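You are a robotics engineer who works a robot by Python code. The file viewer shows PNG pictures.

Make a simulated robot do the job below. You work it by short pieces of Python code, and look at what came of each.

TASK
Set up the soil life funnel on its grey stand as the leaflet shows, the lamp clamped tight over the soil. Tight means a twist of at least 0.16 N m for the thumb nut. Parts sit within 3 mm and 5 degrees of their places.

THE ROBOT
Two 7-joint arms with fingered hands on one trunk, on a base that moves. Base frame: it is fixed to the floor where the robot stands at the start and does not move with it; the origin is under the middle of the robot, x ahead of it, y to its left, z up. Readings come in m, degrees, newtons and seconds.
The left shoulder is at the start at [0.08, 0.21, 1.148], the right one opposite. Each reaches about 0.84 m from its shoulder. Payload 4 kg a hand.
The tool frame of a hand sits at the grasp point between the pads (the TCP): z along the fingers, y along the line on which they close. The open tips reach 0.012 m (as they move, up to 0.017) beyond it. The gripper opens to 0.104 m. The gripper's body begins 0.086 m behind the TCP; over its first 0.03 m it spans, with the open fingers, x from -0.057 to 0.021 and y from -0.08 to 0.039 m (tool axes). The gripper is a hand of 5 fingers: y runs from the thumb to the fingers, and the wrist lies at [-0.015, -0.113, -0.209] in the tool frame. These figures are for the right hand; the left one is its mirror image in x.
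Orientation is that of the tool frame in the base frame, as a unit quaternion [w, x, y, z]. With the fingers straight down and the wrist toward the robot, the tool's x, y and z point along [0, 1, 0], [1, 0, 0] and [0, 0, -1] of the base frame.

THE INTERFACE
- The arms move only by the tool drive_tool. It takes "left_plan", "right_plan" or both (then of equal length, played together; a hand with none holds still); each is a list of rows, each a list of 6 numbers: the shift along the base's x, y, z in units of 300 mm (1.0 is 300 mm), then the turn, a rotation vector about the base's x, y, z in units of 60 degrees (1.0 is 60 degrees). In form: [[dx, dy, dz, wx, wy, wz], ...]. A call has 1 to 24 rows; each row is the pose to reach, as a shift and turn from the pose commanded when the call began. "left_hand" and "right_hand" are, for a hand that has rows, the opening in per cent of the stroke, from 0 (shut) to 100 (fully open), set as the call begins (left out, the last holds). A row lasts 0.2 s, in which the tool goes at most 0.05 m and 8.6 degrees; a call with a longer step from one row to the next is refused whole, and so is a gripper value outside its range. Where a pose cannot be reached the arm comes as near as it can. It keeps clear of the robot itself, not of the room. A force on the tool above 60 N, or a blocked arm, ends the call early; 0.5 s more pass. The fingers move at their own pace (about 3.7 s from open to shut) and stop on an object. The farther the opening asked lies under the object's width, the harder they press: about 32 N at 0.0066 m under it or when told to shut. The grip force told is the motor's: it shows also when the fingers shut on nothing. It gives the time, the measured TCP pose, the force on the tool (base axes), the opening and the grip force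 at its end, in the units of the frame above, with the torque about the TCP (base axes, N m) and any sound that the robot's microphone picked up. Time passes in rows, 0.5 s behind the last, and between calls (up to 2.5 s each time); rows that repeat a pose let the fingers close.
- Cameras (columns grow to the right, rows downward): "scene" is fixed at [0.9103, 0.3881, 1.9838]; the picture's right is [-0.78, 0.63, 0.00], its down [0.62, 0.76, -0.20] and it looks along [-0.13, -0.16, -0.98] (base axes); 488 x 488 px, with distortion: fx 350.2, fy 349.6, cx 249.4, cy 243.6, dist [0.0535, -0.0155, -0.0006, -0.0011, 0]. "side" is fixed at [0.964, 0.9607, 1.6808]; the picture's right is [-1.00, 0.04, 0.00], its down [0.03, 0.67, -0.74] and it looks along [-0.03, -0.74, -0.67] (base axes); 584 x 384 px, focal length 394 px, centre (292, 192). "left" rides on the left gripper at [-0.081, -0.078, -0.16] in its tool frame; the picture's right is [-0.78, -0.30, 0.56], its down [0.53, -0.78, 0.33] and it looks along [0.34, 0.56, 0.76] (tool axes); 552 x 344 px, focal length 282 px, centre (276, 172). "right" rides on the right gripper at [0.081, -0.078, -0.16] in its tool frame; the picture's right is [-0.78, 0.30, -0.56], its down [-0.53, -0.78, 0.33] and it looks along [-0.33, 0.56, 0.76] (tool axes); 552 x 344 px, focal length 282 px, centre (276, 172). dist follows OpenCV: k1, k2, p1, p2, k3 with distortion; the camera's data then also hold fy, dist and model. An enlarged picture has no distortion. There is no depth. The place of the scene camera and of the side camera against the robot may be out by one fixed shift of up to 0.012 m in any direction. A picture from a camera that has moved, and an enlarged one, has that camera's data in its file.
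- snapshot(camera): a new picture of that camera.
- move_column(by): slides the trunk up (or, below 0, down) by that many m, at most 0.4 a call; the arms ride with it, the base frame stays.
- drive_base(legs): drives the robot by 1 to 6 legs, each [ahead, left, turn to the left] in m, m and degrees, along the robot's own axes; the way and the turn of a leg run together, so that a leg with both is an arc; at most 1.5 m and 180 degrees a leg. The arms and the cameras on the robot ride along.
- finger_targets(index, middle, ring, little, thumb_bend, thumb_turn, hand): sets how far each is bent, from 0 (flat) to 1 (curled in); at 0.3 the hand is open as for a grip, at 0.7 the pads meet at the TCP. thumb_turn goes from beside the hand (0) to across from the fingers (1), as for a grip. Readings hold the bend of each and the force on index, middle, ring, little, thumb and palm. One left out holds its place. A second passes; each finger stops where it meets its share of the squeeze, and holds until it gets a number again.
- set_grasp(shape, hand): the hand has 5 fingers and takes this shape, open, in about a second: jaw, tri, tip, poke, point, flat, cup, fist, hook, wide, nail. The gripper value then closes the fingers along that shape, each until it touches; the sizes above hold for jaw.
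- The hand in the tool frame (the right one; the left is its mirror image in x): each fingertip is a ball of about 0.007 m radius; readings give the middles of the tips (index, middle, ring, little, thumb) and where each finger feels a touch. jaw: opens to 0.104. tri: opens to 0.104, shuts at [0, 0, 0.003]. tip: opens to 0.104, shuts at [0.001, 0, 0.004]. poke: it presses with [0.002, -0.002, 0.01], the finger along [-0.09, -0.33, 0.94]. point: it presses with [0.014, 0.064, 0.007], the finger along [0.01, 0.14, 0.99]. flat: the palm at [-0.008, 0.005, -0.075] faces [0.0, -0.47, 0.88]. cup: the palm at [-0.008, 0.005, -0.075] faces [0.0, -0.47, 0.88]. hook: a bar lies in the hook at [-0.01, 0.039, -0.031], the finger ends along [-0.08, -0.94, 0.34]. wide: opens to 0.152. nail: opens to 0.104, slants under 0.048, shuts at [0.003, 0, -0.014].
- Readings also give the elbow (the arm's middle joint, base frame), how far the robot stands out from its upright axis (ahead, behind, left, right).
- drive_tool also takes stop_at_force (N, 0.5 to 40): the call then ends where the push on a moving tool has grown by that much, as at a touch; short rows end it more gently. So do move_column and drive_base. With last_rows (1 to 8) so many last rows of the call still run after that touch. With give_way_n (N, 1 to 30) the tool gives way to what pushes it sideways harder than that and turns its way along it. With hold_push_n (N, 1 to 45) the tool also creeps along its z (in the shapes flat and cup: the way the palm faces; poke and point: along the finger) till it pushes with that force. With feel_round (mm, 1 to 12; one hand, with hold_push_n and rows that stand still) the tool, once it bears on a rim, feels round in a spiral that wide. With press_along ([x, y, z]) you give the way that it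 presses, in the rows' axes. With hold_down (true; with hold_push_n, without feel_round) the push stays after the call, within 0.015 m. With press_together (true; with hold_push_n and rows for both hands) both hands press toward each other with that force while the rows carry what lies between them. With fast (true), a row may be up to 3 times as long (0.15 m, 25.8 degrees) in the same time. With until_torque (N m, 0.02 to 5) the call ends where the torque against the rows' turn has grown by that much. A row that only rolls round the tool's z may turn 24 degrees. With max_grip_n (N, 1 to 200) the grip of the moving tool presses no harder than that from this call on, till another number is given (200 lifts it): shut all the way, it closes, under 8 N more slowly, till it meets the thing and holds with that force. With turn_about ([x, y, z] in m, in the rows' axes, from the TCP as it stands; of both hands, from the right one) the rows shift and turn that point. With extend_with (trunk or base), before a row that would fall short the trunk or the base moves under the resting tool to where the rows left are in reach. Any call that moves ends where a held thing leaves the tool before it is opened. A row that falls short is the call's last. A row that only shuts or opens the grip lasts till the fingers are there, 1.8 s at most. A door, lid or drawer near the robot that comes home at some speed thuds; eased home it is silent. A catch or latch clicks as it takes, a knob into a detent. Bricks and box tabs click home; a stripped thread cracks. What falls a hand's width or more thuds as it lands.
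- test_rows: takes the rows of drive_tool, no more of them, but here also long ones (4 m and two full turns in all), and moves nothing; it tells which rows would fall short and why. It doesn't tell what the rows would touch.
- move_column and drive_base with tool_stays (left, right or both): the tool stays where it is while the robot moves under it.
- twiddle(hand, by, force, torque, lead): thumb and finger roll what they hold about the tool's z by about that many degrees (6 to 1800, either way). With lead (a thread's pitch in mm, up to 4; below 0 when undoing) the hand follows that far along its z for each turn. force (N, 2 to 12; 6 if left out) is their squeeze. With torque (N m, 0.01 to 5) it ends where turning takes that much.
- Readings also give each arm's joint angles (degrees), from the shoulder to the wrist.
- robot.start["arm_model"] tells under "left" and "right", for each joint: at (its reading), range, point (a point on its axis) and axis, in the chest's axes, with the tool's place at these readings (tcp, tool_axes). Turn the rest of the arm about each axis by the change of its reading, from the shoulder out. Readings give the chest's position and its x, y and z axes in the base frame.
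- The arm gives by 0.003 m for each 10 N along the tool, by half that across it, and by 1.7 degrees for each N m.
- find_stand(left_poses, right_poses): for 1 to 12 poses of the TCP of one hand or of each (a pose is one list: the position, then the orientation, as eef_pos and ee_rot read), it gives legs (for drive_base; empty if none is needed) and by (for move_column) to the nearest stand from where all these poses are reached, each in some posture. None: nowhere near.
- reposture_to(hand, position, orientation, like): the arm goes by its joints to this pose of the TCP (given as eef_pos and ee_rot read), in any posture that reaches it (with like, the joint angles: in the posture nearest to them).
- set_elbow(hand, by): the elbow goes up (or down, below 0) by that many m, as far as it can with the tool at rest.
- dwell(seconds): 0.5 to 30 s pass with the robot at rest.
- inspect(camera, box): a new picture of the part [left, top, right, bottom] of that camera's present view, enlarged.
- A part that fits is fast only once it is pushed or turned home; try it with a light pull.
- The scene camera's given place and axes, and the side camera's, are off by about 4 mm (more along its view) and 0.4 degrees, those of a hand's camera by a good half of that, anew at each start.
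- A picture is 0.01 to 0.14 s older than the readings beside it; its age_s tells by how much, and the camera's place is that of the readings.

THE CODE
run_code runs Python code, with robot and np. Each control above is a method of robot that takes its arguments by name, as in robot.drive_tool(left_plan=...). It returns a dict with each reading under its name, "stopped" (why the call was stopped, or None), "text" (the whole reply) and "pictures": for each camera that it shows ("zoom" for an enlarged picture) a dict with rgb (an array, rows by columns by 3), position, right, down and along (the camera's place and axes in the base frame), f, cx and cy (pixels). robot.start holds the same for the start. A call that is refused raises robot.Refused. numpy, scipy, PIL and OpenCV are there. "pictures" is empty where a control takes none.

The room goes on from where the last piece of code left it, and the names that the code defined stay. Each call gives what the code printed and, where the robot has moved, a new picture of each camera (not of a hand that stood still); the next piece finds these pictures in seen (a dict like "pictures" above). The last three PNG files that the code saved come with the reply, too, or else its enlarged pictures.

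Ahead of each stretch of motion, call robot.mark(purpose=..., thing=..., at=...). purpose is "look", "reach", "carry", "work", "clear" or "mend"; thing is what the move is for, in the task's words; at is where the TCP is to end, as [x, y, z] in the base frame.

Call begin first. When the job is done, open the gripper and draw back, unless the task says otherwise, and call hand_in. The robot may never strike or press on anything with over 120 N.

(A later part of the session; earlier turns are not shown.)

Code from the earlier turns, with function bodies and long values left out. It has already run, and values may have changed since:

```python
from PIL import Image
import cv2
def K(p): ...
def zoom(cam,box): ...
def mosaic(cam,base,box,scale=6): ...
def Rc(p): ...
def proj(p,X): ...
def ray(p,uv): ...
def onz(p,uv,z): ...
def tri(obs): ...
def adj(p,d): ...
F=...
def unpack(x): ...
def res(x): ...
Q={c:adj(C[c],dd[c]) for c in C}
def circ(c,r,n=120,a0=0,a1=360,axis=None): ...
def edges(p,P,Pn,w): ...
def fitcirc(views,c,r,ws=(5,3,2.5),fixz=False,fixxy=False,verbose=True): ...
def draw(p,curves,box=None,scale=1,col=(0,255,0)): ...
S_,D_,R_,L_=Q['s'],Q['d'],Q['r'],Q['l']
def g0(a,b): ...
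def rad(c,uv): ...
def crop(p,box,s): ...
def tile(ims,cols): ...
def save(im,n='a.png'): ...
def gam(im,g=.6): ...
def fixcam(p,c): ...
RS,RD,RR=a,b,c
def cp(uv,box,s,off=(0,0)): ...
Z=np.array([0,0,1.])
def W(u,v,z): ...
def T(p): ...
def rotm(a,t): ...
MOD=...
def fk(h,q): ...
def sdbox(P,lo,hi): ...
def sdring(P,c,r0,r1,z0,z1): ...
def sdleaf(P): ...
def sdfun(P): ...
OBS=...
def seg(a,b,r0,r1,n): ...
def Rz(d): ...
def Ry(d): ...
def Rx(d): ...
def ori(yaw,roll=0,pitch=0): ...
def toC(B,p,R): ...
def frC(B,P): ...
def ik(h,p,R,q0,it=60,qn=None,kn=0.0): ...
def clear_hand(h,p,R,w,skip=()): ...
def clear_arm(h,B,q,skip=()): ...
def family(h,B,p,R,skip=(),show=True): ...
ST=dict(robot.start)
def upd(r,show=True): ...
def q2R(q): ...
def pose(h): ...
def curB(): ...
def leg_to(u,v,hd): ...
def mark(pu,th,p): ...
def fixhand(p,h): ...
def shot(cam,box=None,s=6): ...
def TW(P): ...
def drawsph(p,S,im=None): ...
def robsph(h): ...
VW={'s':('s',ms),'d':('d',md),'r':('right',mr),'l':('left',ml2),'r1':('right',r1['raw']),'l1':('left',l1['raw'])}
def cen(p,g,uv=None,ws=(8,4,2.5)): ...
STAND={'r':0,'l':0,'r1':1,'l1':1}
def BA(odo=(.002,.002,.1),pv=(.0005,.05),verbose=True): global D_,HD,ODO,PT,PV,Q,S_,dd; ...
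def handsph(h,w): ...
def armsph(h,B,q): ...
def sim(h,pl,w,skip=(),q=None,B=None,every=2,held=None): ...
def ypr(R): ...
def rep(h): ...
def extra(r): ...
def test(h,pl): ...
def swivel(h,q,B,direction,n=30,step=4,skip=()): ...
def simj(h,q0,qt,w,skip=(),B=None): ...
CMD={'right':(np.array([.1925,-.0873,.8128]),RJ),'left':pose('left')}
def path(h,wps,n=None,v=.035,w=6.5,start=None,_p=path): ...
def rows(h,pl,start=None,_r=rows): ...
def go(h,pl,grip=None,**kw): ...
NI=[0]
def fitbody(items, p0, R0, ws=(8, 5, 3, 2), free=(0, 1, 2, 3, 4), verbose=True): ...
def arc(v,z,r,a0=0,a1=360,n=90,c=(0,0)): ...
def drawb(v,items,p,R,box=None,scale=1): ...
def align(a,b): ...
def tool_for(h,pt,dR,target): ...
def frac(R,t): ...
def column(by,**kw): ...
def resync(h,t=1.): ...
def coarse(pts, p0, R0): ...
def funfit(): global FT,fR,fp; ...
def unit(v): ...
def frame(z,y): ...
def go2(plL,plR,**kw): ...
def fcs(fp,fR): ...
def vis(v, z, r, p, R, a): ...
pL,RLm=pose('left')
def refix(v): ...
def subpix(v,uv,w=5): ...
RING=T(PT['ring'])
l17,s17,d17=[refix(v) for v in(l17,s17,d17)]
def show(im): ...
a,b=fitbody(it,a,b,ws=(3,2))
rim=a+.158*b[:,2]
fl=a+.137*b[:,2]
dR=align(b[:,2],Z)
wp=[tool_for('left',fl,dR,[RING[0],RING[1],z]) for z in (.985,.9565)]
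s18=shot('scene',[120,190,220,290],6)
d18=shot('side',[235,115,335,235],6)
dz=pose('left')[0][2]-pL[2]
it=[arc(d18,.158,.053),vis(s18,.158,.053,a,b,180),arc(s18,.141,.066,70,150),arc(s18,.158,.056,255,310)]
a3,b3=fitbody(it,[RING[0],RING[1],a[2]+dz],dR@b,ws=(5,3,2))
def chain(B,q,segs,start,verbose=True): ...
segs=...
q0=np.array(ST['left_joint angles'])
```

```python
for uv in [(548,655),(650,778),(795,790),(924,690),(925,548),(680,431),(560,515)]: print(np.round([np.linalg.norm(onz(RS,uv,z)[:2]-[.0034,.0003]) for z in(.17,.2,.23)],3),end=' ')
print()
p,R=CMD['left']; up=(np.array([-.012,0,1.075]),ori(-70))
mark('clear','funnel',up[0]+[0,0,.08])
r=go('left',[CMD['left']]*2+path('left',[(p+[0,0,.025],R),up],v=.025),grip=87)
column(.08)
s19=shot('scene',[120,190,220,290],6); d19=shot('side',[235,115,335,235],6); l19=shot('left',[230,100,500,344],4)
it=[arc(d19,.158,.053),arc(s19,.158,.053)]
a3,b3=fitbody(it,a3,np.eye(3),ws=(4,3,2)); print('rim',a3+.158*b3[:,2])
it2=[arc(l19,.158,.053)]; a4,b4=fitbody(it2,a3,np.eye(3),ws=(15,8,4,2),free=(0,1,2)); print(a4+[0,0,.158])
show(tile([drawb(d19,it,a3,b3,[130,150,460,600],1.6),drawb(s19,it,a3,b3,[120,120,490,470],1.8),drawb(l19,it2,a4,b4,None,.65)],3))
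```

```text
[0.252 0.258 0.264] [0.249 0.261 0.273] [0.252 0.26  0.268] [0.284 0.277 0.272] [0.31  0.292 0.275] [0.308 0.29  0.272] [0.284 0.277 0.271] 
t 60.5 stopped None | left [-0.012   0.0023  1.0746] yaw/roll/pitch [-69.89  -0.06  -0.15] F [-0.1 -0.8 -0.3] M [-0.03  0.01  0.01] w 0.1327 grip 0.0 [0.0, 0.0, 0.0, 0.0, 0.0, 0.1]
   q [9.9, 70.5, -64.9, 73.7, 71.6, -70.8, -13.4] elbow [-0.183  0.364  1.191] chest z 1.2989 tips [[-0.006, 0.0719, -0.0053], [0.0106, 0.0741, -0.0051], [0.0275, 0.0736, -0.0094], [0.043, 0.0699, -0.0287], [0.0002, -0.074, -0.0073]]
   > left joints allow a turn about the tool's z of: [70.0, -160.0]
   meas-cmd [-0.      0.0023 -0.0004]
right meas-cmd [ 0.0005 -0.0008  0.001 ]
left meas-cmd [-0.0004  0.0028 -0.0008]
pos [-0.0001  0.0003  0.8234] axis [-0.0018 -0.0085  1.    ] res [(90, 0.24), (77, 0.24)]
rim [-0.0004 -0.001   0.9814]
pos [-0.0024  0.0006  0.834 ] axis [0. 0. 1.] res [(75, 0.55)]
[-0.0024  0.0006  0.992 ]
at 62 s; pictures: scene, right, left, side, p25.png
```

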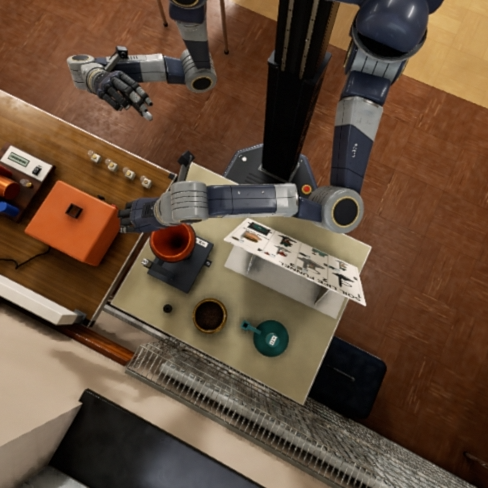

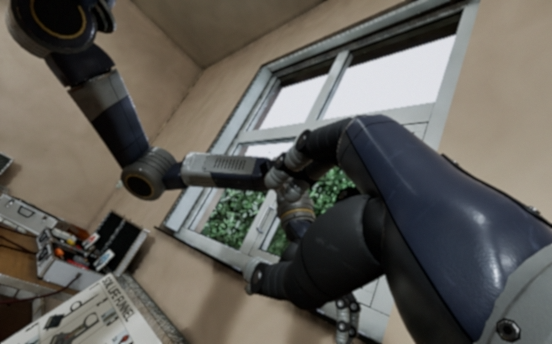

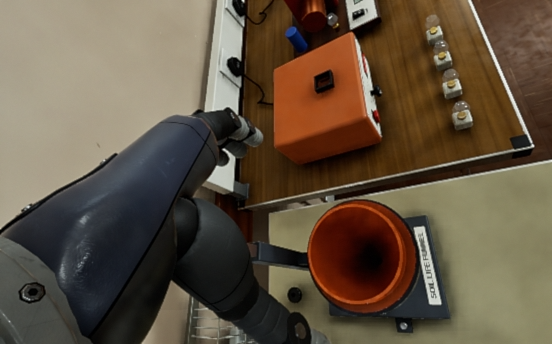

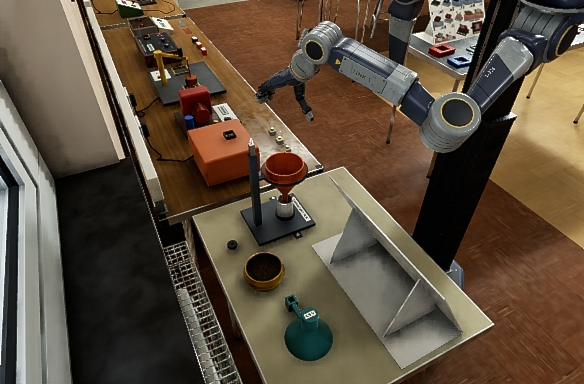

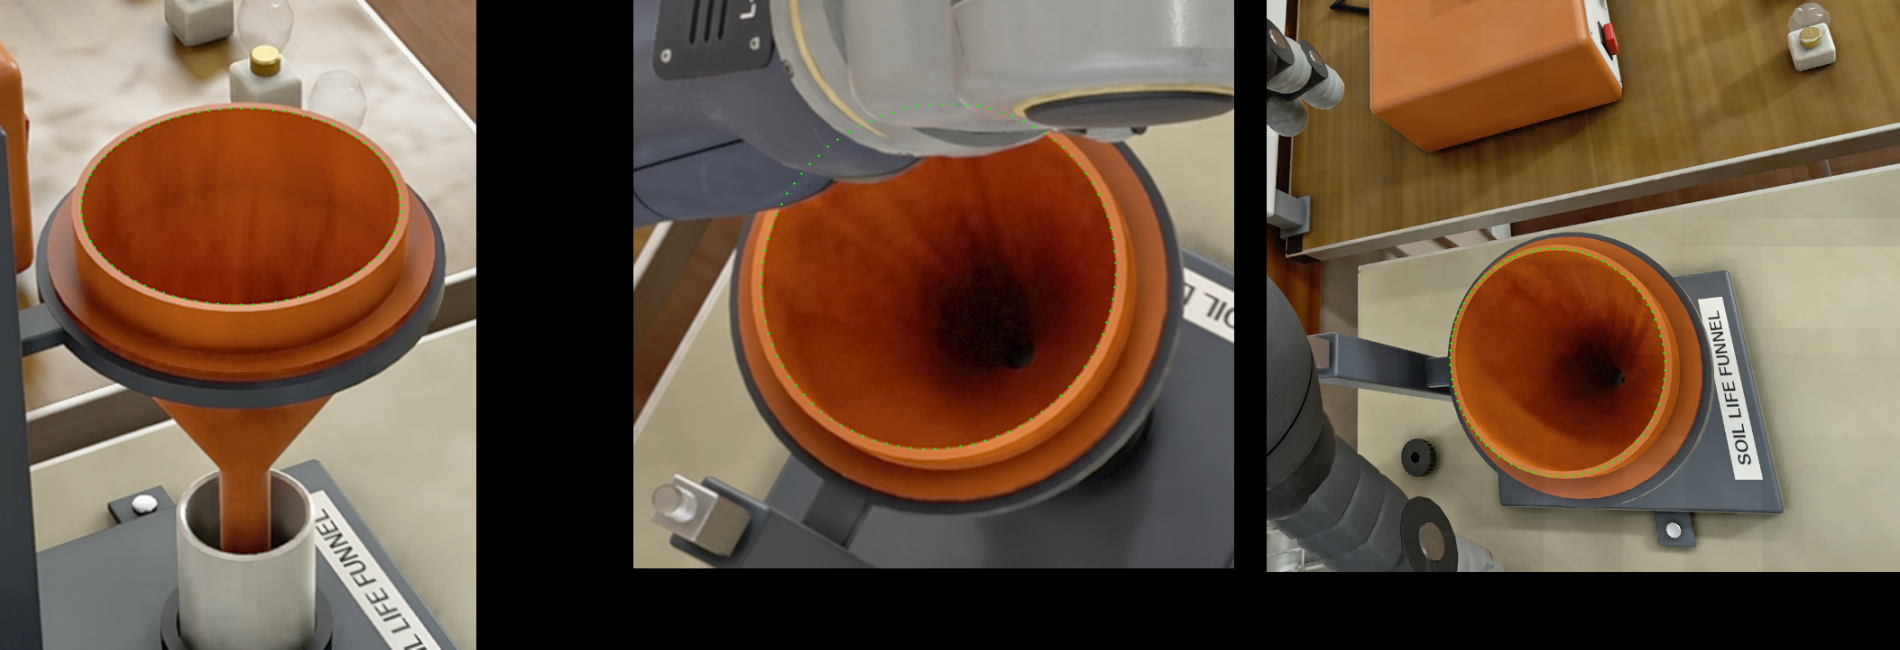

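```python
def addview(key,v,h,stand,corners=(),circles=()):
    VW[key]=(h,v['raw']); STAND[key]=stand
    for n in corners:
        uv=proj(v,PT[n]); F[n][key]=subpix(v,subpix(v,uv,9),5); print(n,np.round(np.array(F[n][key])-uv,1))
    for n,rad_ in circles:
        it=[arc(v,0,rad_)]; pp,_=fitbody(it,T(PT[n]),np.eye(3),ws=(8,5,3,2),free=(0,1)); F[n][key]=tuple(proj(v,TW(pp))); print(n,np.round(np.array(F[n][key])-proj(v,PT[n]),1),pp-T(PT[n]))
addview('l19',l19,'left',1,('lBL','lTL','lBR','lTR'),[('nut',.0042)])
mark('reach','sieve with the soil',(.154,.182,.798))
r=upd(robot.drive_base(legs=[leg_to(-.392,.224,-28)],tool_stays='left'),False); extra(r); rep('left'); rep('right'); print(curB())
CMD['right']=pose('right'); print(pose('left')[0]-CMD['left'][0])
```

```text
lBL [-3.2 -2.8]
lTL [-3.8 -2.9]
lBR [-1.3 -2. ]
lTR [-2.4 -2.1]
pos [0.199  0.0419 0.7783] axis [0. 0. 1.] res [(90, 0.02)]
nut [-4.  -1.9] [ 0.0023 -0.0009  0.    ]
t 66.8 stopped None | left [-0.0145 -0.0051  1.1535] yaw/roll/pitch [-70.51   0.15  -0.06] F [-0.2  0.1  0.1] M [0.   0.01 0.  ] w 0.1327 grip 0.0 [0.0, 0.1, 0.1, 0.0, 0.0, 0.0]
   q [24.7, 62.8, -72.2, 109.6, 48.3, -82.5, 30.4] elbow [0.042 0.369 1.234] chest z 1.3775 tips [[-0.006, 0.0719, -0.0053], [0.0106, 0.0741, -0.0051], [0.0275, 0.0736, -0.0094], [0.043, 0.0699, -0.0287], [0.0002, -0.074, -0.0073]]
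t 66.8 stopped None | right [-0.2126 -0.1238  1.2172] yaw/roll/pitch [48.2  -0.35 75.38] F [0.1 0.7 0.1] M [-0.03  0.03  0.  ] w 0.0473 grip 0.1 [0.0, 0.0, 0.1, 0.0, 0.2, 0.0]
   q [66.4, 7.6, -18.4, 95.0, 124.5, -115.1, -63.8] elbow [-0.43  -0.024  1.078] chest z 1.3775 tips [[0.0085, 0.0309, 0.0046], [-0.0084, 0.0304, 0.0039], [-0.0257, -0.0071, -0.0551], [-0.0361, -0.0079, -0.0622], [0.0002, -0.0321, 0.0023]]
(np.float64(-0.3934903420075869), np.float64(0.21806421243925453), np.float64(-28.2), 1.3775)
[-0.0025 -0.0051 -0.0004]
at 67 s; pictures: scene, right, left, side
```

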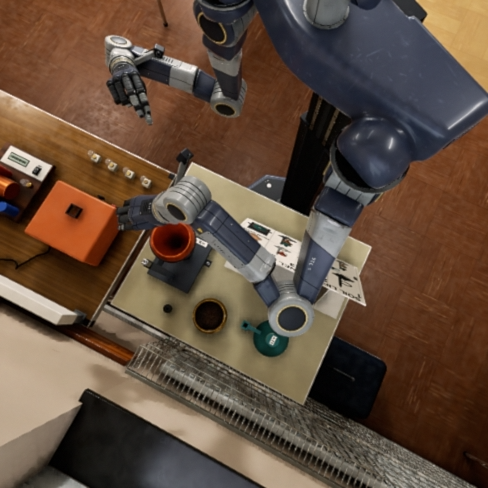

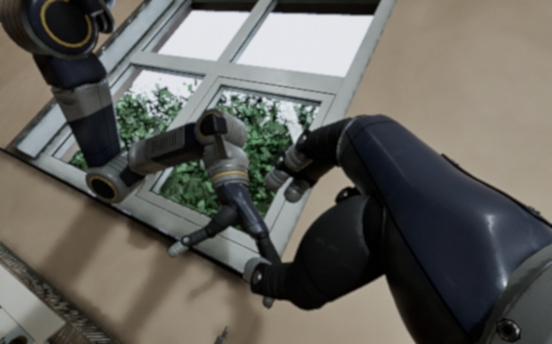

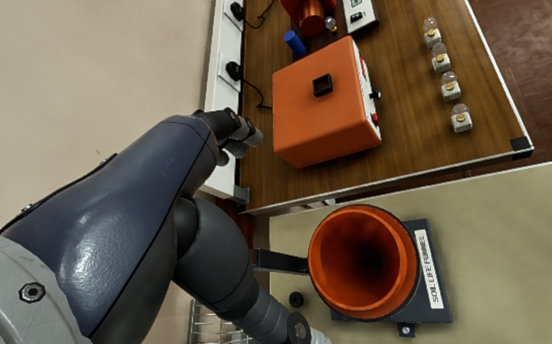

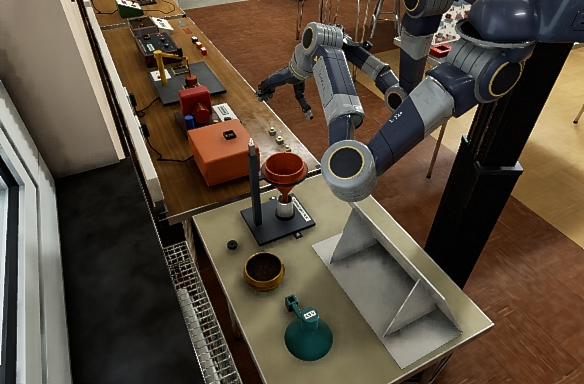

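```python
CMD['left']=pose('left')
l20=shot('left',[230,100,500,344],4)
addview('l20',l20,'left',2,('lBL','lTL','lBR','lTR'),[('nut',.0042)])
BA(odo=(.001,.001,.05),pv=(.0007,.06))
SV=T(PT['sv']); LP=T(PT['lamp']); NT=T(PT['nut']); SD=T(PT['stud']); RING=T(PT['ring'])
RSV=ori(-68); psv=SV-RSV@[.003,-.001,-.009]
pl=path('left',[((.09,.15,1.12),ori(-69)),(psv+[-.008,0,.19],RSV),(psv+[0,0,.06],RSV)])
q=sim('left',pl,.133,('sieve',)); sim('left',path('left',[(psv,RSV)],start=pl[-1]),.133,('sieve',),q=q)
```

```text
lBL [-0.7 -1.7]
lTL [-1.6 -1.9]
lBR [ 0.7 -1.6]
lTR [-0.4 -1.6]
pos [0.1986 0.0423 0.7783] axis [0. 0. 1.] res [(90, 0.01)]
nut [-3.2 -0.9] [ 0.0019 -0.0004  0.    ]
cost 48.918938041031986 odo [[-0.0005 -0.0001  0.0389]
 [ 0.0001  0.0002  0.0097]]
s [-0.0045 -0.001  -0.0094] [-0.1771 -0.1517 -0.4106]
d [-0.0009  0.0002  0.0016] [-0.1384  0.0838 -0.1795]
right [0.0011 0.002  0.0024] [0.3014 0.0061 0.1835]
left [-0.0004 -0.0007  0.0023] [-0.3226 -0.132   0.018 ]
r [ 0.0001 -0.0003 -0.0005] [-0.0567  0.019   0.0099]
l [ 0.0001  0.0003 -0.    ] [ 0.0435 -0.0272 -0.0443]
r1 [-0.      0.0001  0.0008] [ 0.0003  0.0241 -0.0696]
l1 [-0.0006 -0.0001  0.0003] [-0.0039  0.0153  0.0062]
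r2 [0.0001 0.0006 0.0004] [ 0.035  -0.0069 -0.0017]
r8 [ 0.0004  0.0001 -0.0004] [0.0076 0.013  0.0393]
l17 [ 0.     -0.0008 -0.0001] [-0.0433 -0.0018  0.0236]
l19 [-0.0001  0.0001 -0.0001] [-0.0018  0.0176  0.0047]
l20 [ 0.0001  0.0001 -0.0003] [-0.0066  0.0142  0.0103]
spout [-0.2089  0.0086  0.9184] 0.8
stud [ 0.0946 -0.0017  1.0953] 0.6
nut [0.1966 0.0423 0.7788] 0.9
lamp [0.1307 0.3963 0.8669] 0.7
ring [-0.0002 -0.0011  0.9596] 0.3
jar [ 0.1925 -0.0861  0.8267] 0.5
sv [0.1542 0.1815 0.807 ] 0.6
0 [-0.009  0.005  1.153] [ 27.  62. -72. 109.  49. -82.  28.] err 0.000 hand 0.081 stud arm 0.160 leaf [0.04 0.38 1.23] 
2 [0.02  0.054 1.15 ] [ 39.  60. -73. 113.  53. -81.  20.] err 0.000 hand 0.051 stud arm 0.145 leaf [0.02 0.43 1.22] 
4 [0.055 0.11  1.139] [ 52.  57. -74. 114.  58. -79.   8.] err 0.000 hand 0.048 stud arm 0.124 leaf [-0.01  0.49  1.21] 
6 [0.096 0.154 1.114] [ 62.  54. -75. 109.  62. -76.  -5.] err 0.000 hand 0.072 stud arm 0.106 leaf [-0.04  0.52  1.2 ] 
8 [0.126 0.172 1.057] [ 67.  49. -80. 100.  60. -69. -16.] err 0.000 hand 0.091 post arm 0.086 leaf [-0.06  0.52  1.18] 
10 [0.143 0.179 0.993] [ 68.  44. -84.  91.  59. -61. -25.] err 0.000 hand 0.102 post arm 0.071 leaf [-0.08  0.51  1.16] 
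12 [0.149 0.179 0.927] [ 68.  39. -86.  81.  58. -53. -33.] err 0.000 hand 0.096 leaf arm 0.061 leaf [-0.09  0.5   1.14] 
14 [0.152 0.179 0.87 ] [ 65.  36. -87.  71.  61. -45. -41.] err 0.000 hand 0.074 leaf arm 0.054 leaf [-0.1   0.49  1.13] 
15 [0.152 0.179 0.858] [ 64.  35. -87.  68.  62. -44. -43.] err 0.000 hand 0.073 leaf arm 0.053 leaf [-0.1   0.48  1.13] 
0 [0.152 0.179 0.847] [ 63.  35. -86.  66.  63. -42. -45.] err 0.000 hand 0.073 leaf arm 0.050 leaf [-0.1   0.48  1.13] 
2 [0.152 0.179 0.809] [ 59.  33. -85.  57.  68. -38. -52.] err 0.000 hand 0.039 table arm 0.037 leaf [-0.1   0.47  1.13] 
3 [0.152 0.179 0.798] [ 57.  33. -84.  54.  70. -36. -55.] err 0.000 hand 0.027 table arm 0.034 leaf [-0.09  0.46  1.12]
at 67 s; pictures: 717_zoom.png, 718_zoom.png, 719_zoom.png
```

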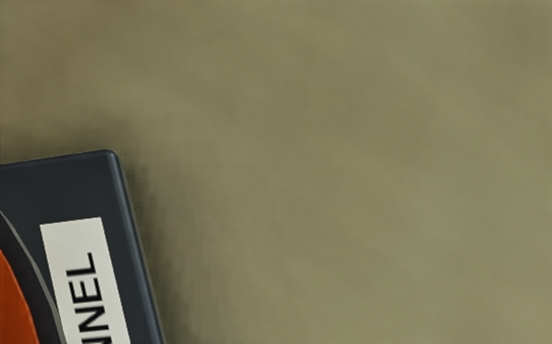

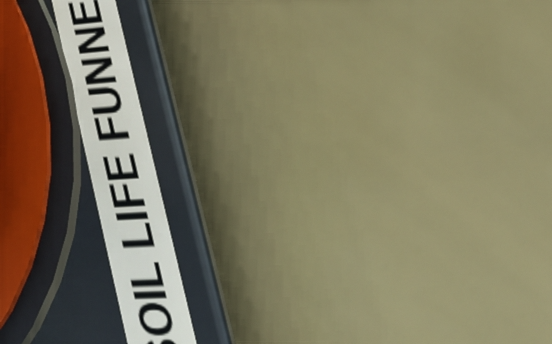

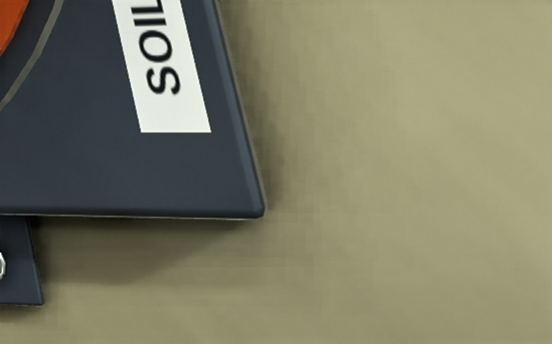

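```python
mark('reach','sieve with the soil',psv)
r=go('left',pl,grip=84)
print(clear_arm('left',curB(),ST['left_joint angles']))
l21=shot('left',[200,100,460,344],4)
it=[arc(l21,0,.048)]; a,b=fitbody(it,SV,np.eye(3),ws=(8,5,3,2),free=(0,1,2)); print(a-SV)
a5,b5=fitbody(it,SV,np.eye(3),ws=(8,5,3,2),free=(0,1)); print(a5-SV)
show(drawb(l21,it,a,b)); sim('left',path('left',[(psv,RSV)]),.128,('sieve',))
```

```text
t 71.1 stopped None | left [0.1528 0.1802 0.8586] yaw/roll/pitch [-68.4    0.09  -0.21] F [-0.8 -0.5 -0.4] M [ 0.   -0.02  0.02] w 0.1277 grip 0.2 [0.0, 0.1, 0.0, 0.1, 0.1, 0.0]
   q [66.3, 34.2, -87.3, 70.4, 60.3, -45.0, -42.8] elbow [-0.101  0.487  1.13 ] chest z 1.3775 tips [[-0.0054, 0.0706, -0.004], [0.0122, 0.0708, -0.0034], [0.0273, 0.0726, -0.0075], [0.0435, 0.0685, -0.0266], [0.0002, -0.0707, -0.0053]]
   > left joints allow a turn about the tool's z of: [90.0, -190.0]
   meas-cmd [0.001  0.0007 0.0006]
(np.float64(0.052), 'leaf')
pos [0.1533 0.1817 0.8056] axis [0. 0. 1.] res [(78, 0.56)]
[-0.001   0.0001 -0.0013]
pos [0.152  0.1824 0.807 ] axis [0. 0. 1.] res [(86, 0.7)]
[-0.0022  0.0009  0.    ]
0 [0.152 0.179 0.847] [ 63.  34. -86.  66.  62. -43. -45.] err 0.000 hand 0.073 leaf arm 0.049 leaf [-0.1   0.48  1.13] 
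2 [0.152 0.179 0.809] [ 58.  33. -84.  57.  68. -38. -52.] err 0.000 hand 0.039 table arm 0.036 leaf [-0.1   0.47  1.13] 
3 [0.152 0.179 0.798] [ 57.  32. -83.  54.  70. -36. -55.] err 0.000 hand 0.027 table arm 0.033 leaf [-0.1   0.46  1.12]
at 71 s; pictures: scene, left, side, p26.png
```

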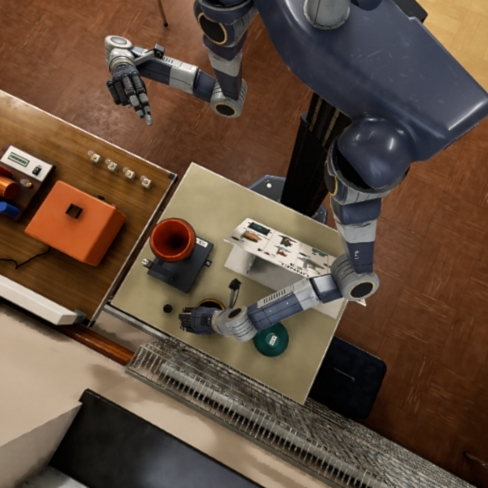

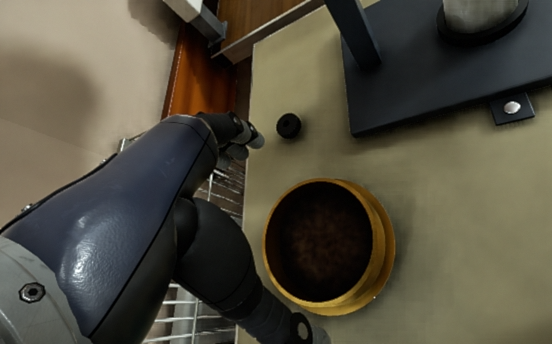

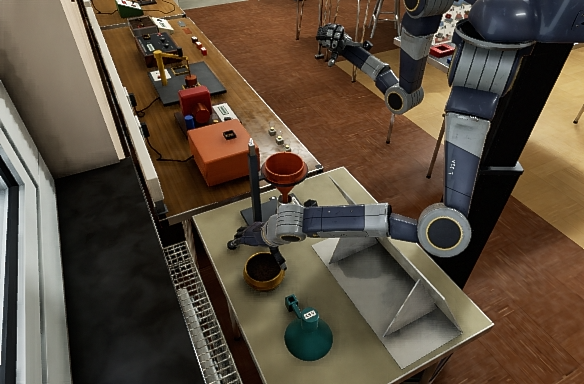

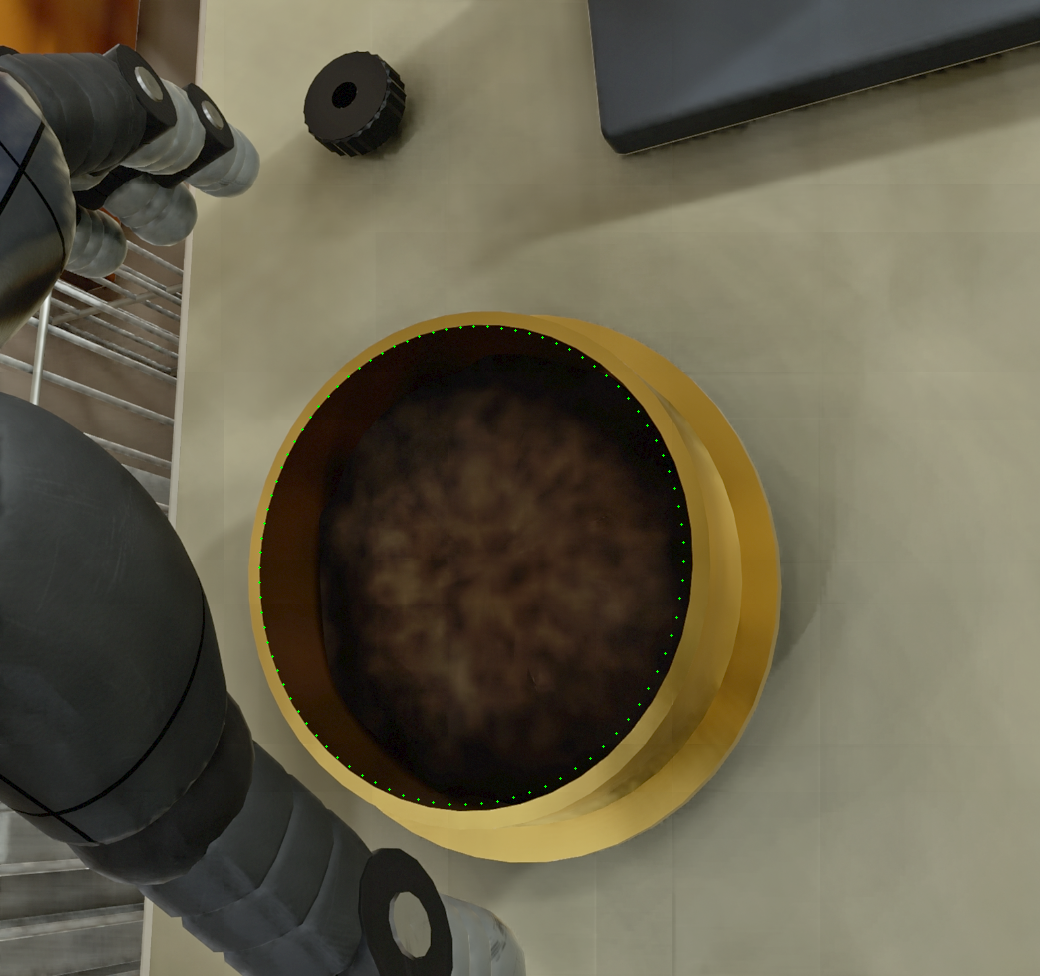

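```python
x=fitcirc([l21],TW(a+[-.001,.001,0]),.0487,ws=(6,4,2),fixz=True); c=T(x[:3]); print(c-SV,x[3])
sc=.0481/x[3]; print('at true size',T(l21['position']+(x[:3]-l21['position'])*sc)-SV)
VW['l21']=('left',l21['raw']); STAND['l21']=2; F['sv']['l21']=tuple(proj(l21,x[:3]))
x=fitcirc([l21],onz(l21,(344,95),NT[2]),.0042,ws=(3,2),fixz=True); F['nut']['l21']=tuple(proj(l21,x[:3])); print(T(x[:3])-NT)
BA(odo=(.001,.001,.05),pv=(.0007,.06)); show(gam(crop(l21,[280,30,430,180],4)))
```

```text
c [1.0058 0.2971 0.8056] dia 0.0973 med res 0.24 123
[-0.0018  0.0005 -0.0013] 0.04866043956139471
at true size [-0.003   0.001   0.0011]
c [1.1019 0.1871 0.7788] dia 0.0085 med res 0.06 123
[-0.0016  0.0001  0.    ]
cost 51.808647376120554 odo [[-0.0008 -0.0001  0.0499]
 [ 0.0006  0.0003 -0.0075]]
s [-0.0049 -0.0004 -0.0099] [-0.2148 -0.1393 -0.3825]
d [-0.0018  0.0005  0.0005] [-0.1916  0.1007 -0.1433]
right [0.0011 0.0019 0.0025] [ 0.3158 -0.0083  0.1637]
left [ 0.     -0.      0.0021] [-0.2341 -0.201   0.0054]
r [ 0.0001 -0.0003 -0.0005] [-0.0585  0.0131  0.0147]
l [0.0001 0.0002 0.0001] [ 0.0444 -0.0443 -0.0472]
r1 [-0.      0.0002  0.0006] [-0.0026  0.0274 -0.0668]
l1 [-0.0007 -0.0002  0.0002] [-0.0052  0.0184  0.0177]
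r2 [-0.      0.0006  0.0004] [ 0.0347 -0.0012  0.0021]
r8 [ 0.0004  0.0001 -0.0002] [0.011  0.0155 0.0356]
l17 [-0.     -0.0008 -0.0001] [-0.0466  0.0012  0.024 ]
l19 [-0.      0.     -0.0001] [-0.005   0.01    0.0023]
l20 [-0.0004  0.0001 -0.0002] [-0.0053  0.0383  0.0195]
l21 [ 0.0006  0.     -0.0001] [ 0.0159  0.0012 -0.0146]
spout [-0.2092  0.0087  0.9187] 0.8
stud [ 0.0942 -0.0014  1.0952] 0.7
nut [0.1959 0.0425 0.779 ] 1.1
lamp [0.1299 0.3964 0.8667] 0.7
ring [-0.0007 -0.0009  0.9597] 0.3
jar [ 0.1919 -0.0858  0.8268] 0.5
sv [0.1535 0.1817 0.8069] 1.0
at 71 s; pictures: p27.png
```

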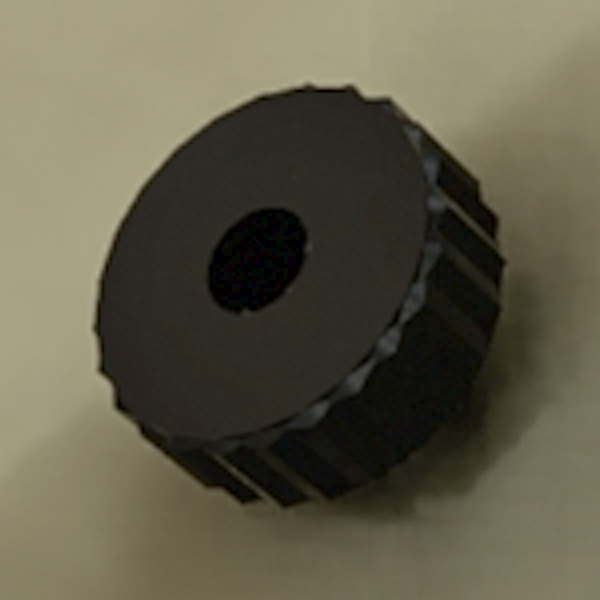

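```python
def getpts():
    global SV,LP,NT,SD,RING
    SV=T(PT['sv']); LP=T(PT['lamp']); NT=T(PT['nut']); SD=T(PT['stud']); RING=T(PT['ring'])
getpts(); resync('left',.6)
psv=SV+[-.0004,0,0]-RSV@[.003,-.0015,-.0075]
mark('reach','sieve with the soil',psv)
r=go('left',path('left',[(psv,RSV)],v=.02))
if r['stopped'] is None and np.linalg.norm(pose('left')[0]-psv)<.003:
    r=go('left',[CMD['left']]*5,grip=0,max_grip_n=15)
l22=shot('left',[200,100,460,344],4)
it=[arc(l22,0,.0482)]; show(drawb(l22,it,SV,np.eye(3)))
```

```text
t 72.5 stopped None | left [0.1499 0.1799 0.7987] yaw/roll/pitch [-68.4    0.15  -0.06] F [-0.5 -0.9 -0.1] M [ 0.03 -0.01  0.  ] w 0.1277 grip 0.1 [0.0, 0.0, 0.0, 0.0, 0.1, 0.1]
   q [59.6, 31.9, -85.1, 57.1, 67.6, -36.8, -53.4] elbow [-0.097  0.462  1.121] chest z 1.3777 tips [[-0.0054, 0.0706, -0.004], [0.0122, 0.0708, -0.0034], [0.0273, 0.0726, -0.0075], [0.0435, 0.0685, -0.0266], [0.0002, -0.0707, -0.0053]]
   > left joints allow a turn about the tool's z of: [60.0, -160.0]
   meas-cmd [-0.0009  0.0007 -0.0007]
t 75.0 stopped None | left [0.1502 0.18   0.7992] yaw/roll/pitch [-68.4    0.18  -0.42] F [ 1.7 -0.6  1. ] M [ 0.16  0.03 -0.02] w 0.0917 grip 14.7 [8.8, 6.1, 1.8, 0.0, 15.9, 0.1]
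   q [59.5, 32.0, -85.2, 57.2, 67.1, -37.0, -52.9] elbow [-0.097  0.465  1.12 ] chest z 1.3777 tips [[-0.0064, 0.0516, 0.0039], [0.0111, 0.0542, 0.0037], [0.0276, 0.0489, -0.0006], [0.0431, 0.0475, -0.0136], [0.0001, -0.0588, 0.0024]]
   > left_mean force: [0.39, -0.3, 0.73]
   > left_touch: [[-0.0064, 0.048, -0.0005], [0.0107, 0.0503, 0.004], [0.0259, 0.0431, 0.0003], -, [-0.0012, -0.0516, -0.0056]]
   > right_mean force: [-0.12, 0.04, 0.03]
   > left joints allow a turn about the tool's z of: [60.0, -160.0]
   meas-cmd [-0.0006  0.0009 -0.0002]
at 75 s; pictures: scene, left, side, p28.png
```

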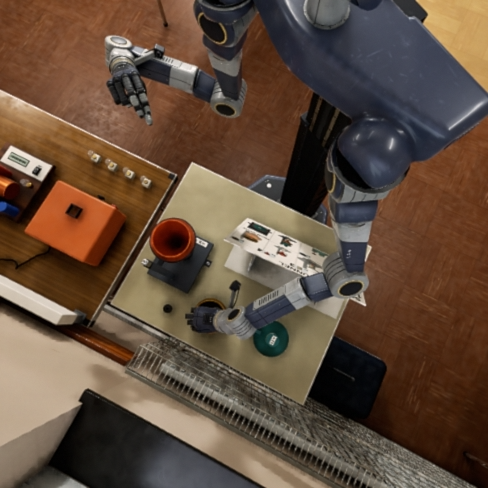

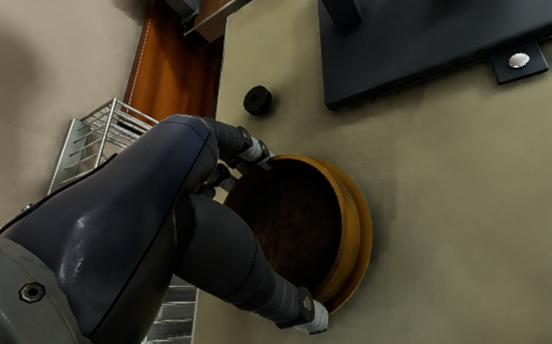

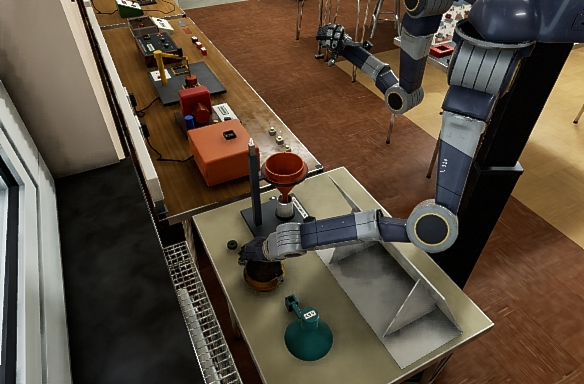

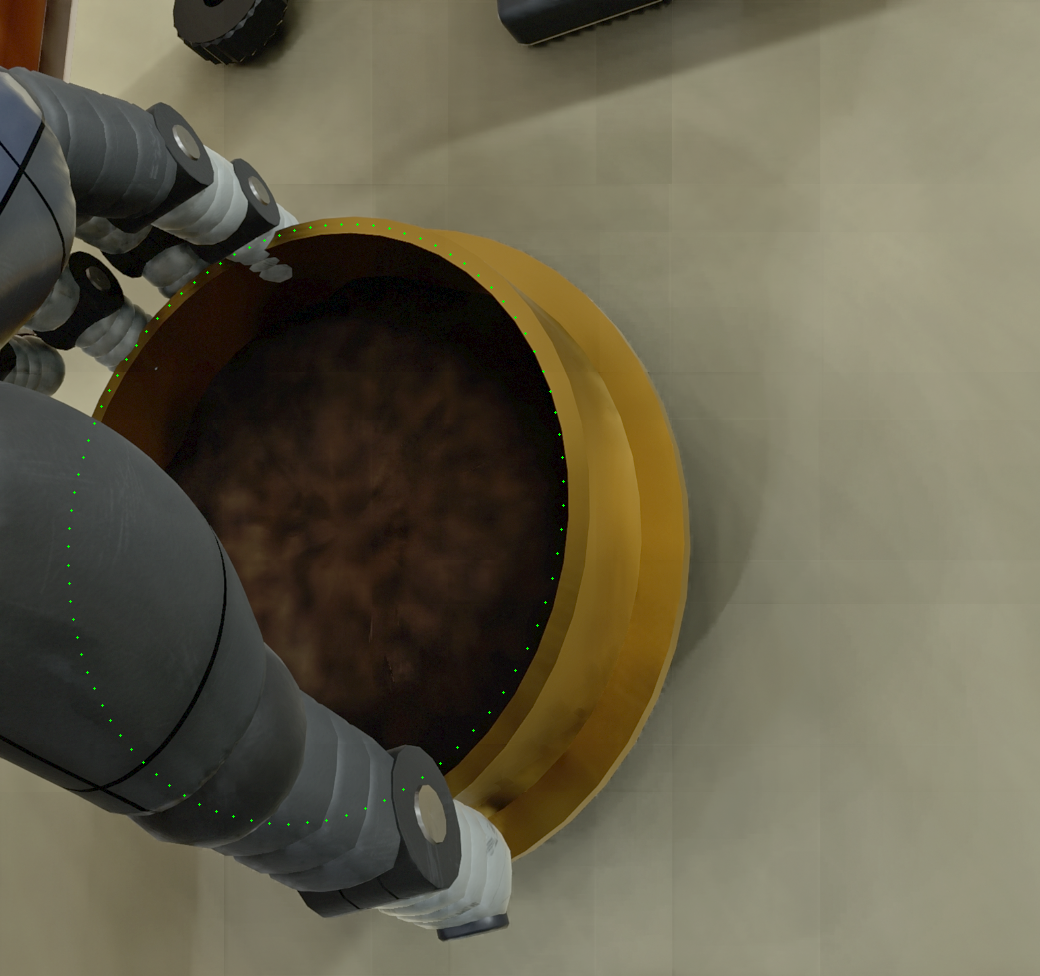

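```python
RSP=ori(-80); st_=np.array([.0025,-.002,-.0078]); hovS=np.r_[RING[:2],1.037]-RSP@st_
held=np.c_[circ([0.002,-.002,.02],.042,16),np.full(16,.018)]
pl=path('left',[(psv+[0,0,.05],RSV),((.115,.185,1.01),ori(-72)),((.025,.13,1.095),ori(-77)),((-.006,.05,1.075),RSP),(hovS+[0,0,.015],RSP),(hovS,RSP)],v=.024)
sim('left',pl,.10,('sieve',),held=held); print(len(pl))
```

```text
0 [0.151 0.179 0.808] [ 58.  33. -84.  57.  68. -37. -52.] err 0.000 hand 0.037 table arm 0.036 leaf [-0.1   0.47  1.13] held 0.009 table
2 [0.151 0.179 0.848] [ 63.  34. -86.  66.  62. -43. -44.] err 0.000 hand 0.072 leaf arm 0.050 leaf [-0.1   0.48  1.13] held 0.050 table
4 [0.147 0.18  0.895] [ 67.  37. -87.  76.  60. -49. -39.] err 0.000 hand 0.078 leaf arm 0.058 leaf [-0.1   0.5   1.14] held 0.097 table
6 [0.137 0.183 0.942] [ 70.  40. -88.  85.  59. -56. -34.] err 0.000 hand 0.098 leaf arm 0.064 leaf [-0.1   0.51  1.15] held 0.107 ring
8 [0.124 0.185 0.987] [ 72.  42. -87.  94.  59. -62. -29.] err 0.000 hand 0.107 post arm 0.071 leaf [-0.09  0.52  1.16] held 0.097 ring
10 [0.103 0.182 1.03 ] [ 73.  45. -85. 102.  60. -67. -24.] err 0.000 hand 0.101 post arm 0.077 leaf [-0.09  0.53  1.17] held 0.096 ring
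12 [0.073 0.168 1.064] [ 71.  47. -84. 109.  60. -72. -17.] err 0.000 hand 0.089 stud arm 0.081 leaf [-0.08  0.53  1.17] held 0.073 leaf
14 [0.041 0.146 1.089] [ 66.  48. -83. 115.  58. -75.  -8.] err 0.000 hand 0.075 stud arm 0.083 leaf [-0.06  0.52  1.18] held 0.055 leaf
16 [0.012 0.109 1.092] [ 58.  48. -83. 117.  54. -76.  -1.] err 0.000 hand 0.050 stud arm 0.083 leaf [-0.04  0.49  1.18] held 0.042 leaf
18 [-0.004  0.066  1.081] [ 47.  47. -83. 113.  49. -74.   4.] err 0.000 hand 0.030 stud arm 0.083 leaf [-0.03  0.46  1.17] held 0.043 leaf
20 [-0.005  0.022  1.064] [ 37.  48. -81. 105.  46. -70.   7.] err 0.000 hand 0.034 stud arm 0.087 leaf [-0.01  0.42  1.17] held 0.030 post
22 [-0.003 -0.003  1.038] [ 32.  46. -81.  98.  43. -65.   7.] err 0.000 hand 0.037 stud arm 0.083 leaf [-0.01  0.4   1.17] held 0.018 fun2
23 [-0.003 -0.003  1.029] [ 33.  45. -82.  98.  43. -64.   6.] err 0.000 hand 0.035 stud arm 0.079 leaf [-0.02  0.4   1.17] held 0.009 fun2
24
at 75 s; pictures: none, as the robot has not moved
```

```python
mark('carry','sieve with the soil',hovS-[0,0,.03])
r=go('left',pl)
s23=shot('scene',[120,190,220,290],6); d23=shot('side',[235,115,335,235],6); l23=shot('left',[200,100,460,344],4)
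pL,RLm=pose('left'); a=pL+RLm@st_; b=np.eye(3)
def scs(a,b): return [TW(circ([0,0,z],r_,60)@b.T+a) for z,r_ in((0,.0482),(-.024,.058),(-.044,.0515))]
show(tile([gam(draw(d23,scs(a,b),[130,100,460,450],2.2)),gam(draw(s23,scs(a,b),[120,120,490,470],2.2)),gam(draw(l23,scs(a,b),[0,100,800,976],.9))],2))
```

```text
t 80.3 stopped None | left [-0.0041 -0.0034  1.0316] yaw/roll/pitch [-80.48  -0.11  -0.03] F [ 0.4  0.4 -3.8] M [-0.01  0.01  0.03] w 0.0985 grip 14.7 [8.6, 5.1, 1.4, 0.1, 14.8, 0.1]
   q [33.0, 45.2, -82.1, 99.4, 41.8, -65.4, 6.7] elbow [-0.014  0.404  1.164] chest z 1.3774 tips [[-0.0064, 0.0516, 0.0039], [0.0111, 0.0542, 0.0037], [0.0276, 0.0489, -0.0006], [0.0431, 0.0475, -0.0136], [0.0011, -0.0589, 0.0023]]
   > left_touch: [[-0.0062, 0.0465, -0.0003], [0.0113, 0.0502, 0.0042], [0.0262, 0.0439, -0.0001], -, [-0.0006, -0.0515, -0.0041]]
   > left joints allow a turn about the tool's z of: [170.0, -90.0]
   meas-cmd [-0.0013 -0.0001  0.0024]
at 80 s; pictures: scene, left, side, p29.png
```

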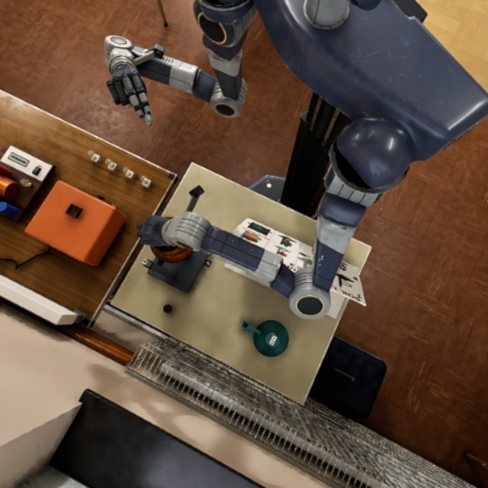

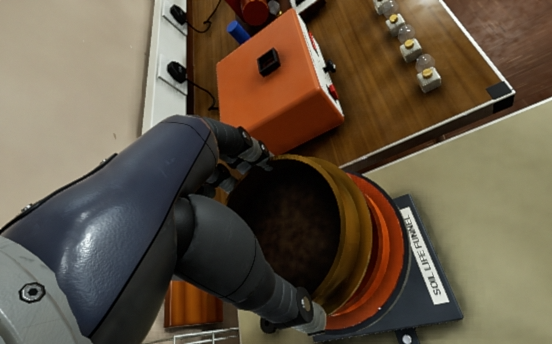

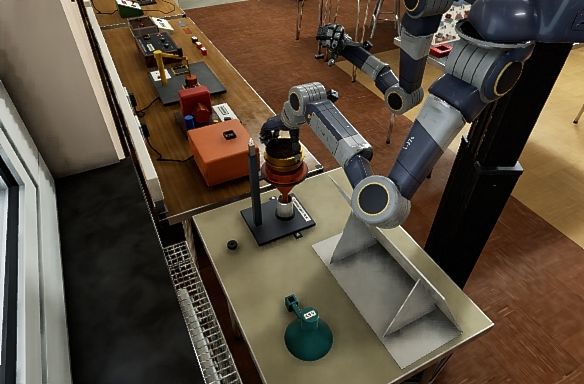

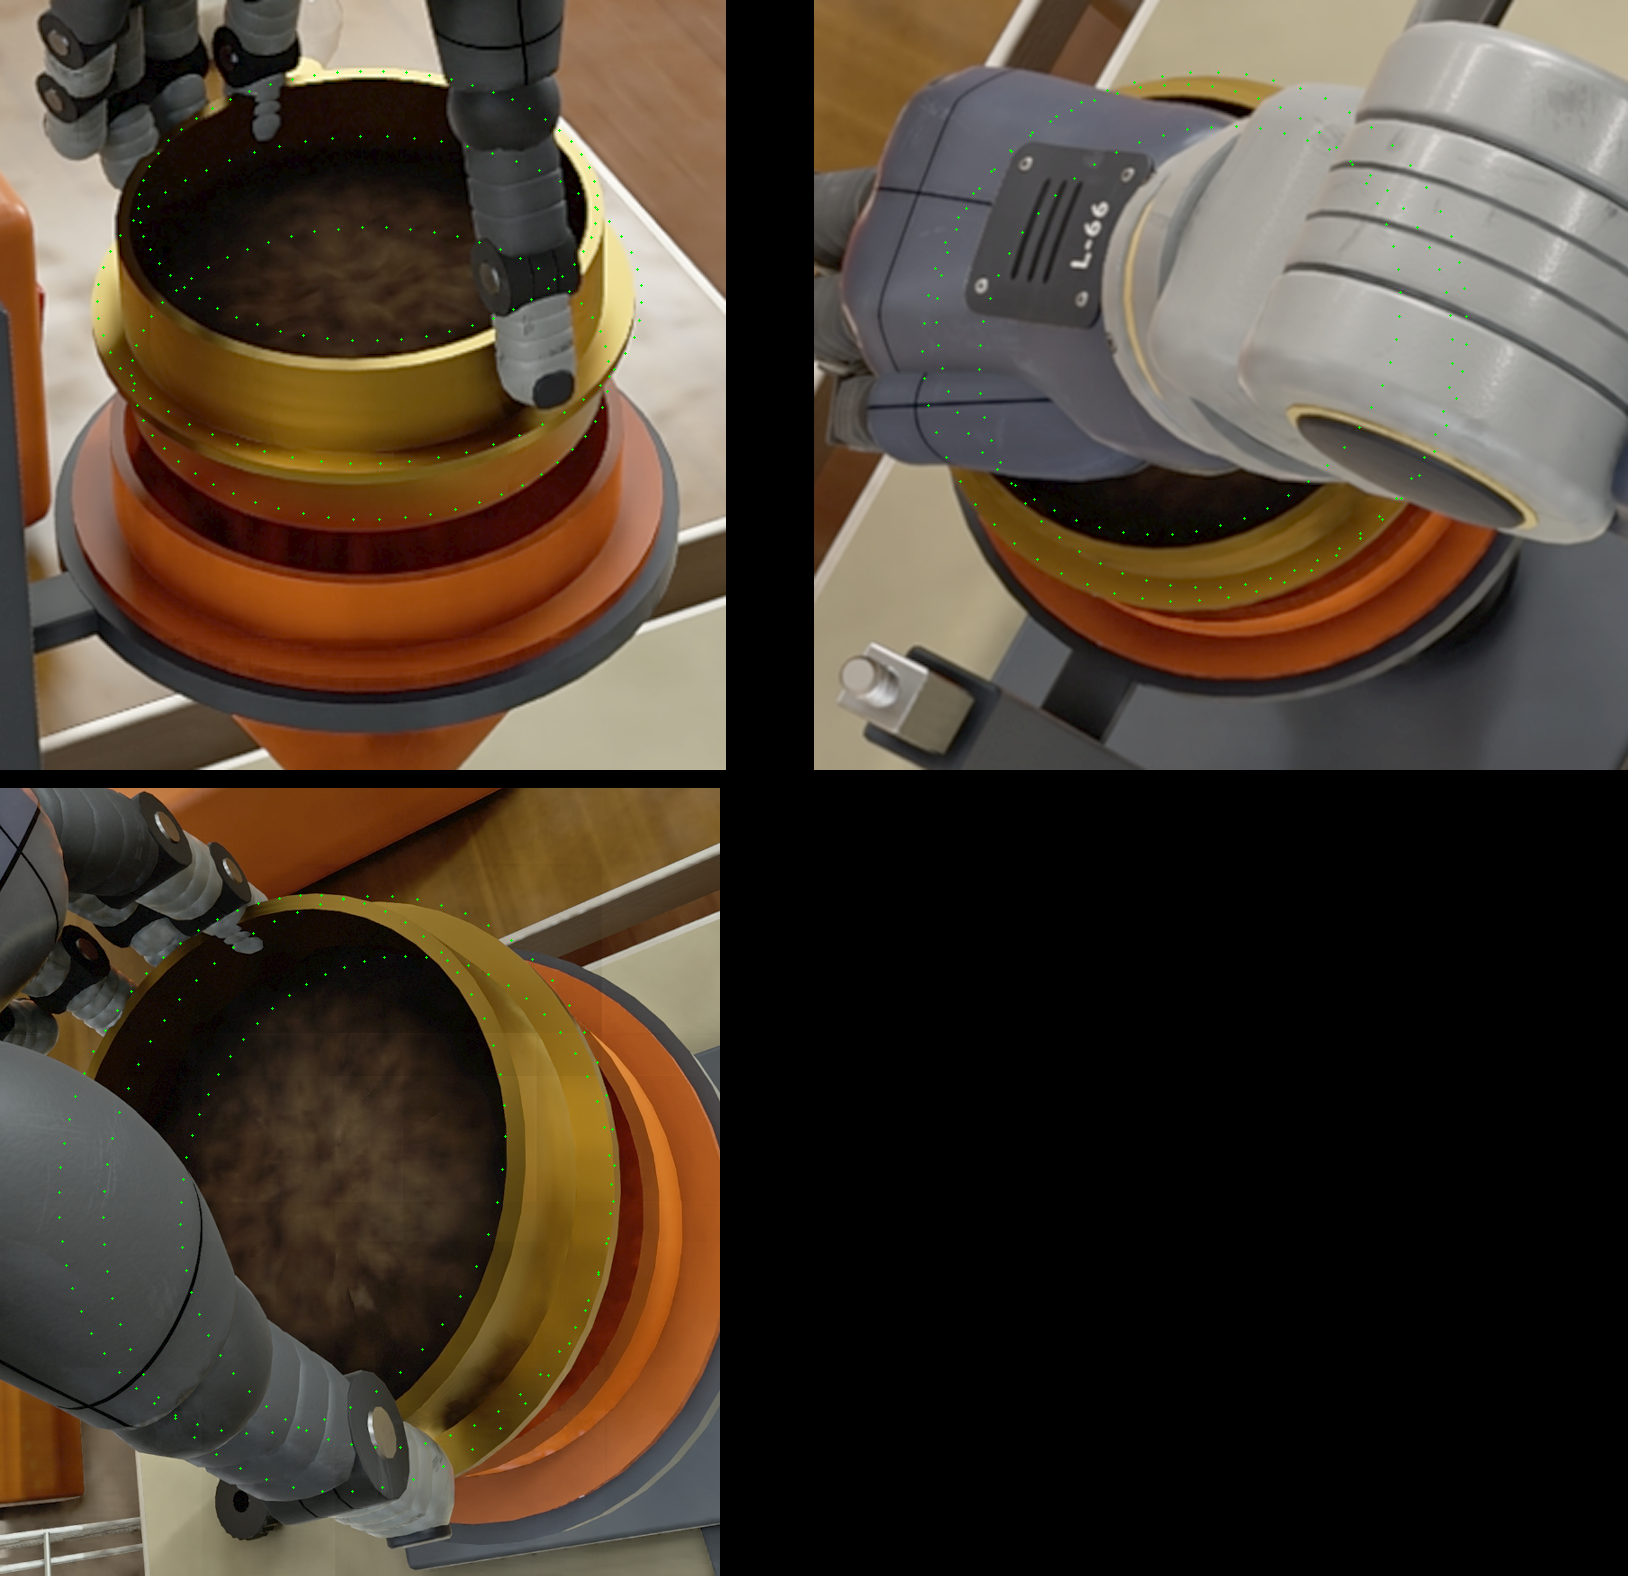

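```python
it=[arc(d23,0,.0482,-30,110),arc(d23,0,.0482,250,285,20),arc(d23,0,.0482,160,205,20),arc(s23,0,.0482,10,90),arc(s23,0,.0482,215,240,20)]
a,b=fitbody(it,a+[.002,.001,-.002],np.eye(3),ws=(4,3,2,2))
s19,d19=refix(s19),refix(d19)
itf=[arc(d19,0,.053),arc(s19,0,.053)]; FR,_=fitbody(itf,[-.0008,-.0012,.9816],np.eye(3),ws=(3,2),free=(0,1,2))
print('bottom',a-.044*b[:,2],'funnel rim',FR)
it+= [arc(d23,-.044,.0515,30,150)]
show(tile([drawb(d23,it,a,b,[130,100,460,450],2.4),drawb(s23,it,a,b,[120,120,490,470],2.4)],2))
```

```text
pos [ 0.0005 -0.0007  1.0372] axis [0.0354 0.0147 0.9993] res [(89, 0.01), (20, 0.26), (17, 0.29), (82, 0.27), (5, 1.02)]
pos [-0.0012 -0.0013  0.9814] axis [0. 0. 1.] res [(90, 0.27), (77, 0.34)]
bottom [-0.0011 -0.0014  0.9932] funnel rim [-0.0012 -0.0013  0.9814]
at 80 s; pictures: p30.png
```

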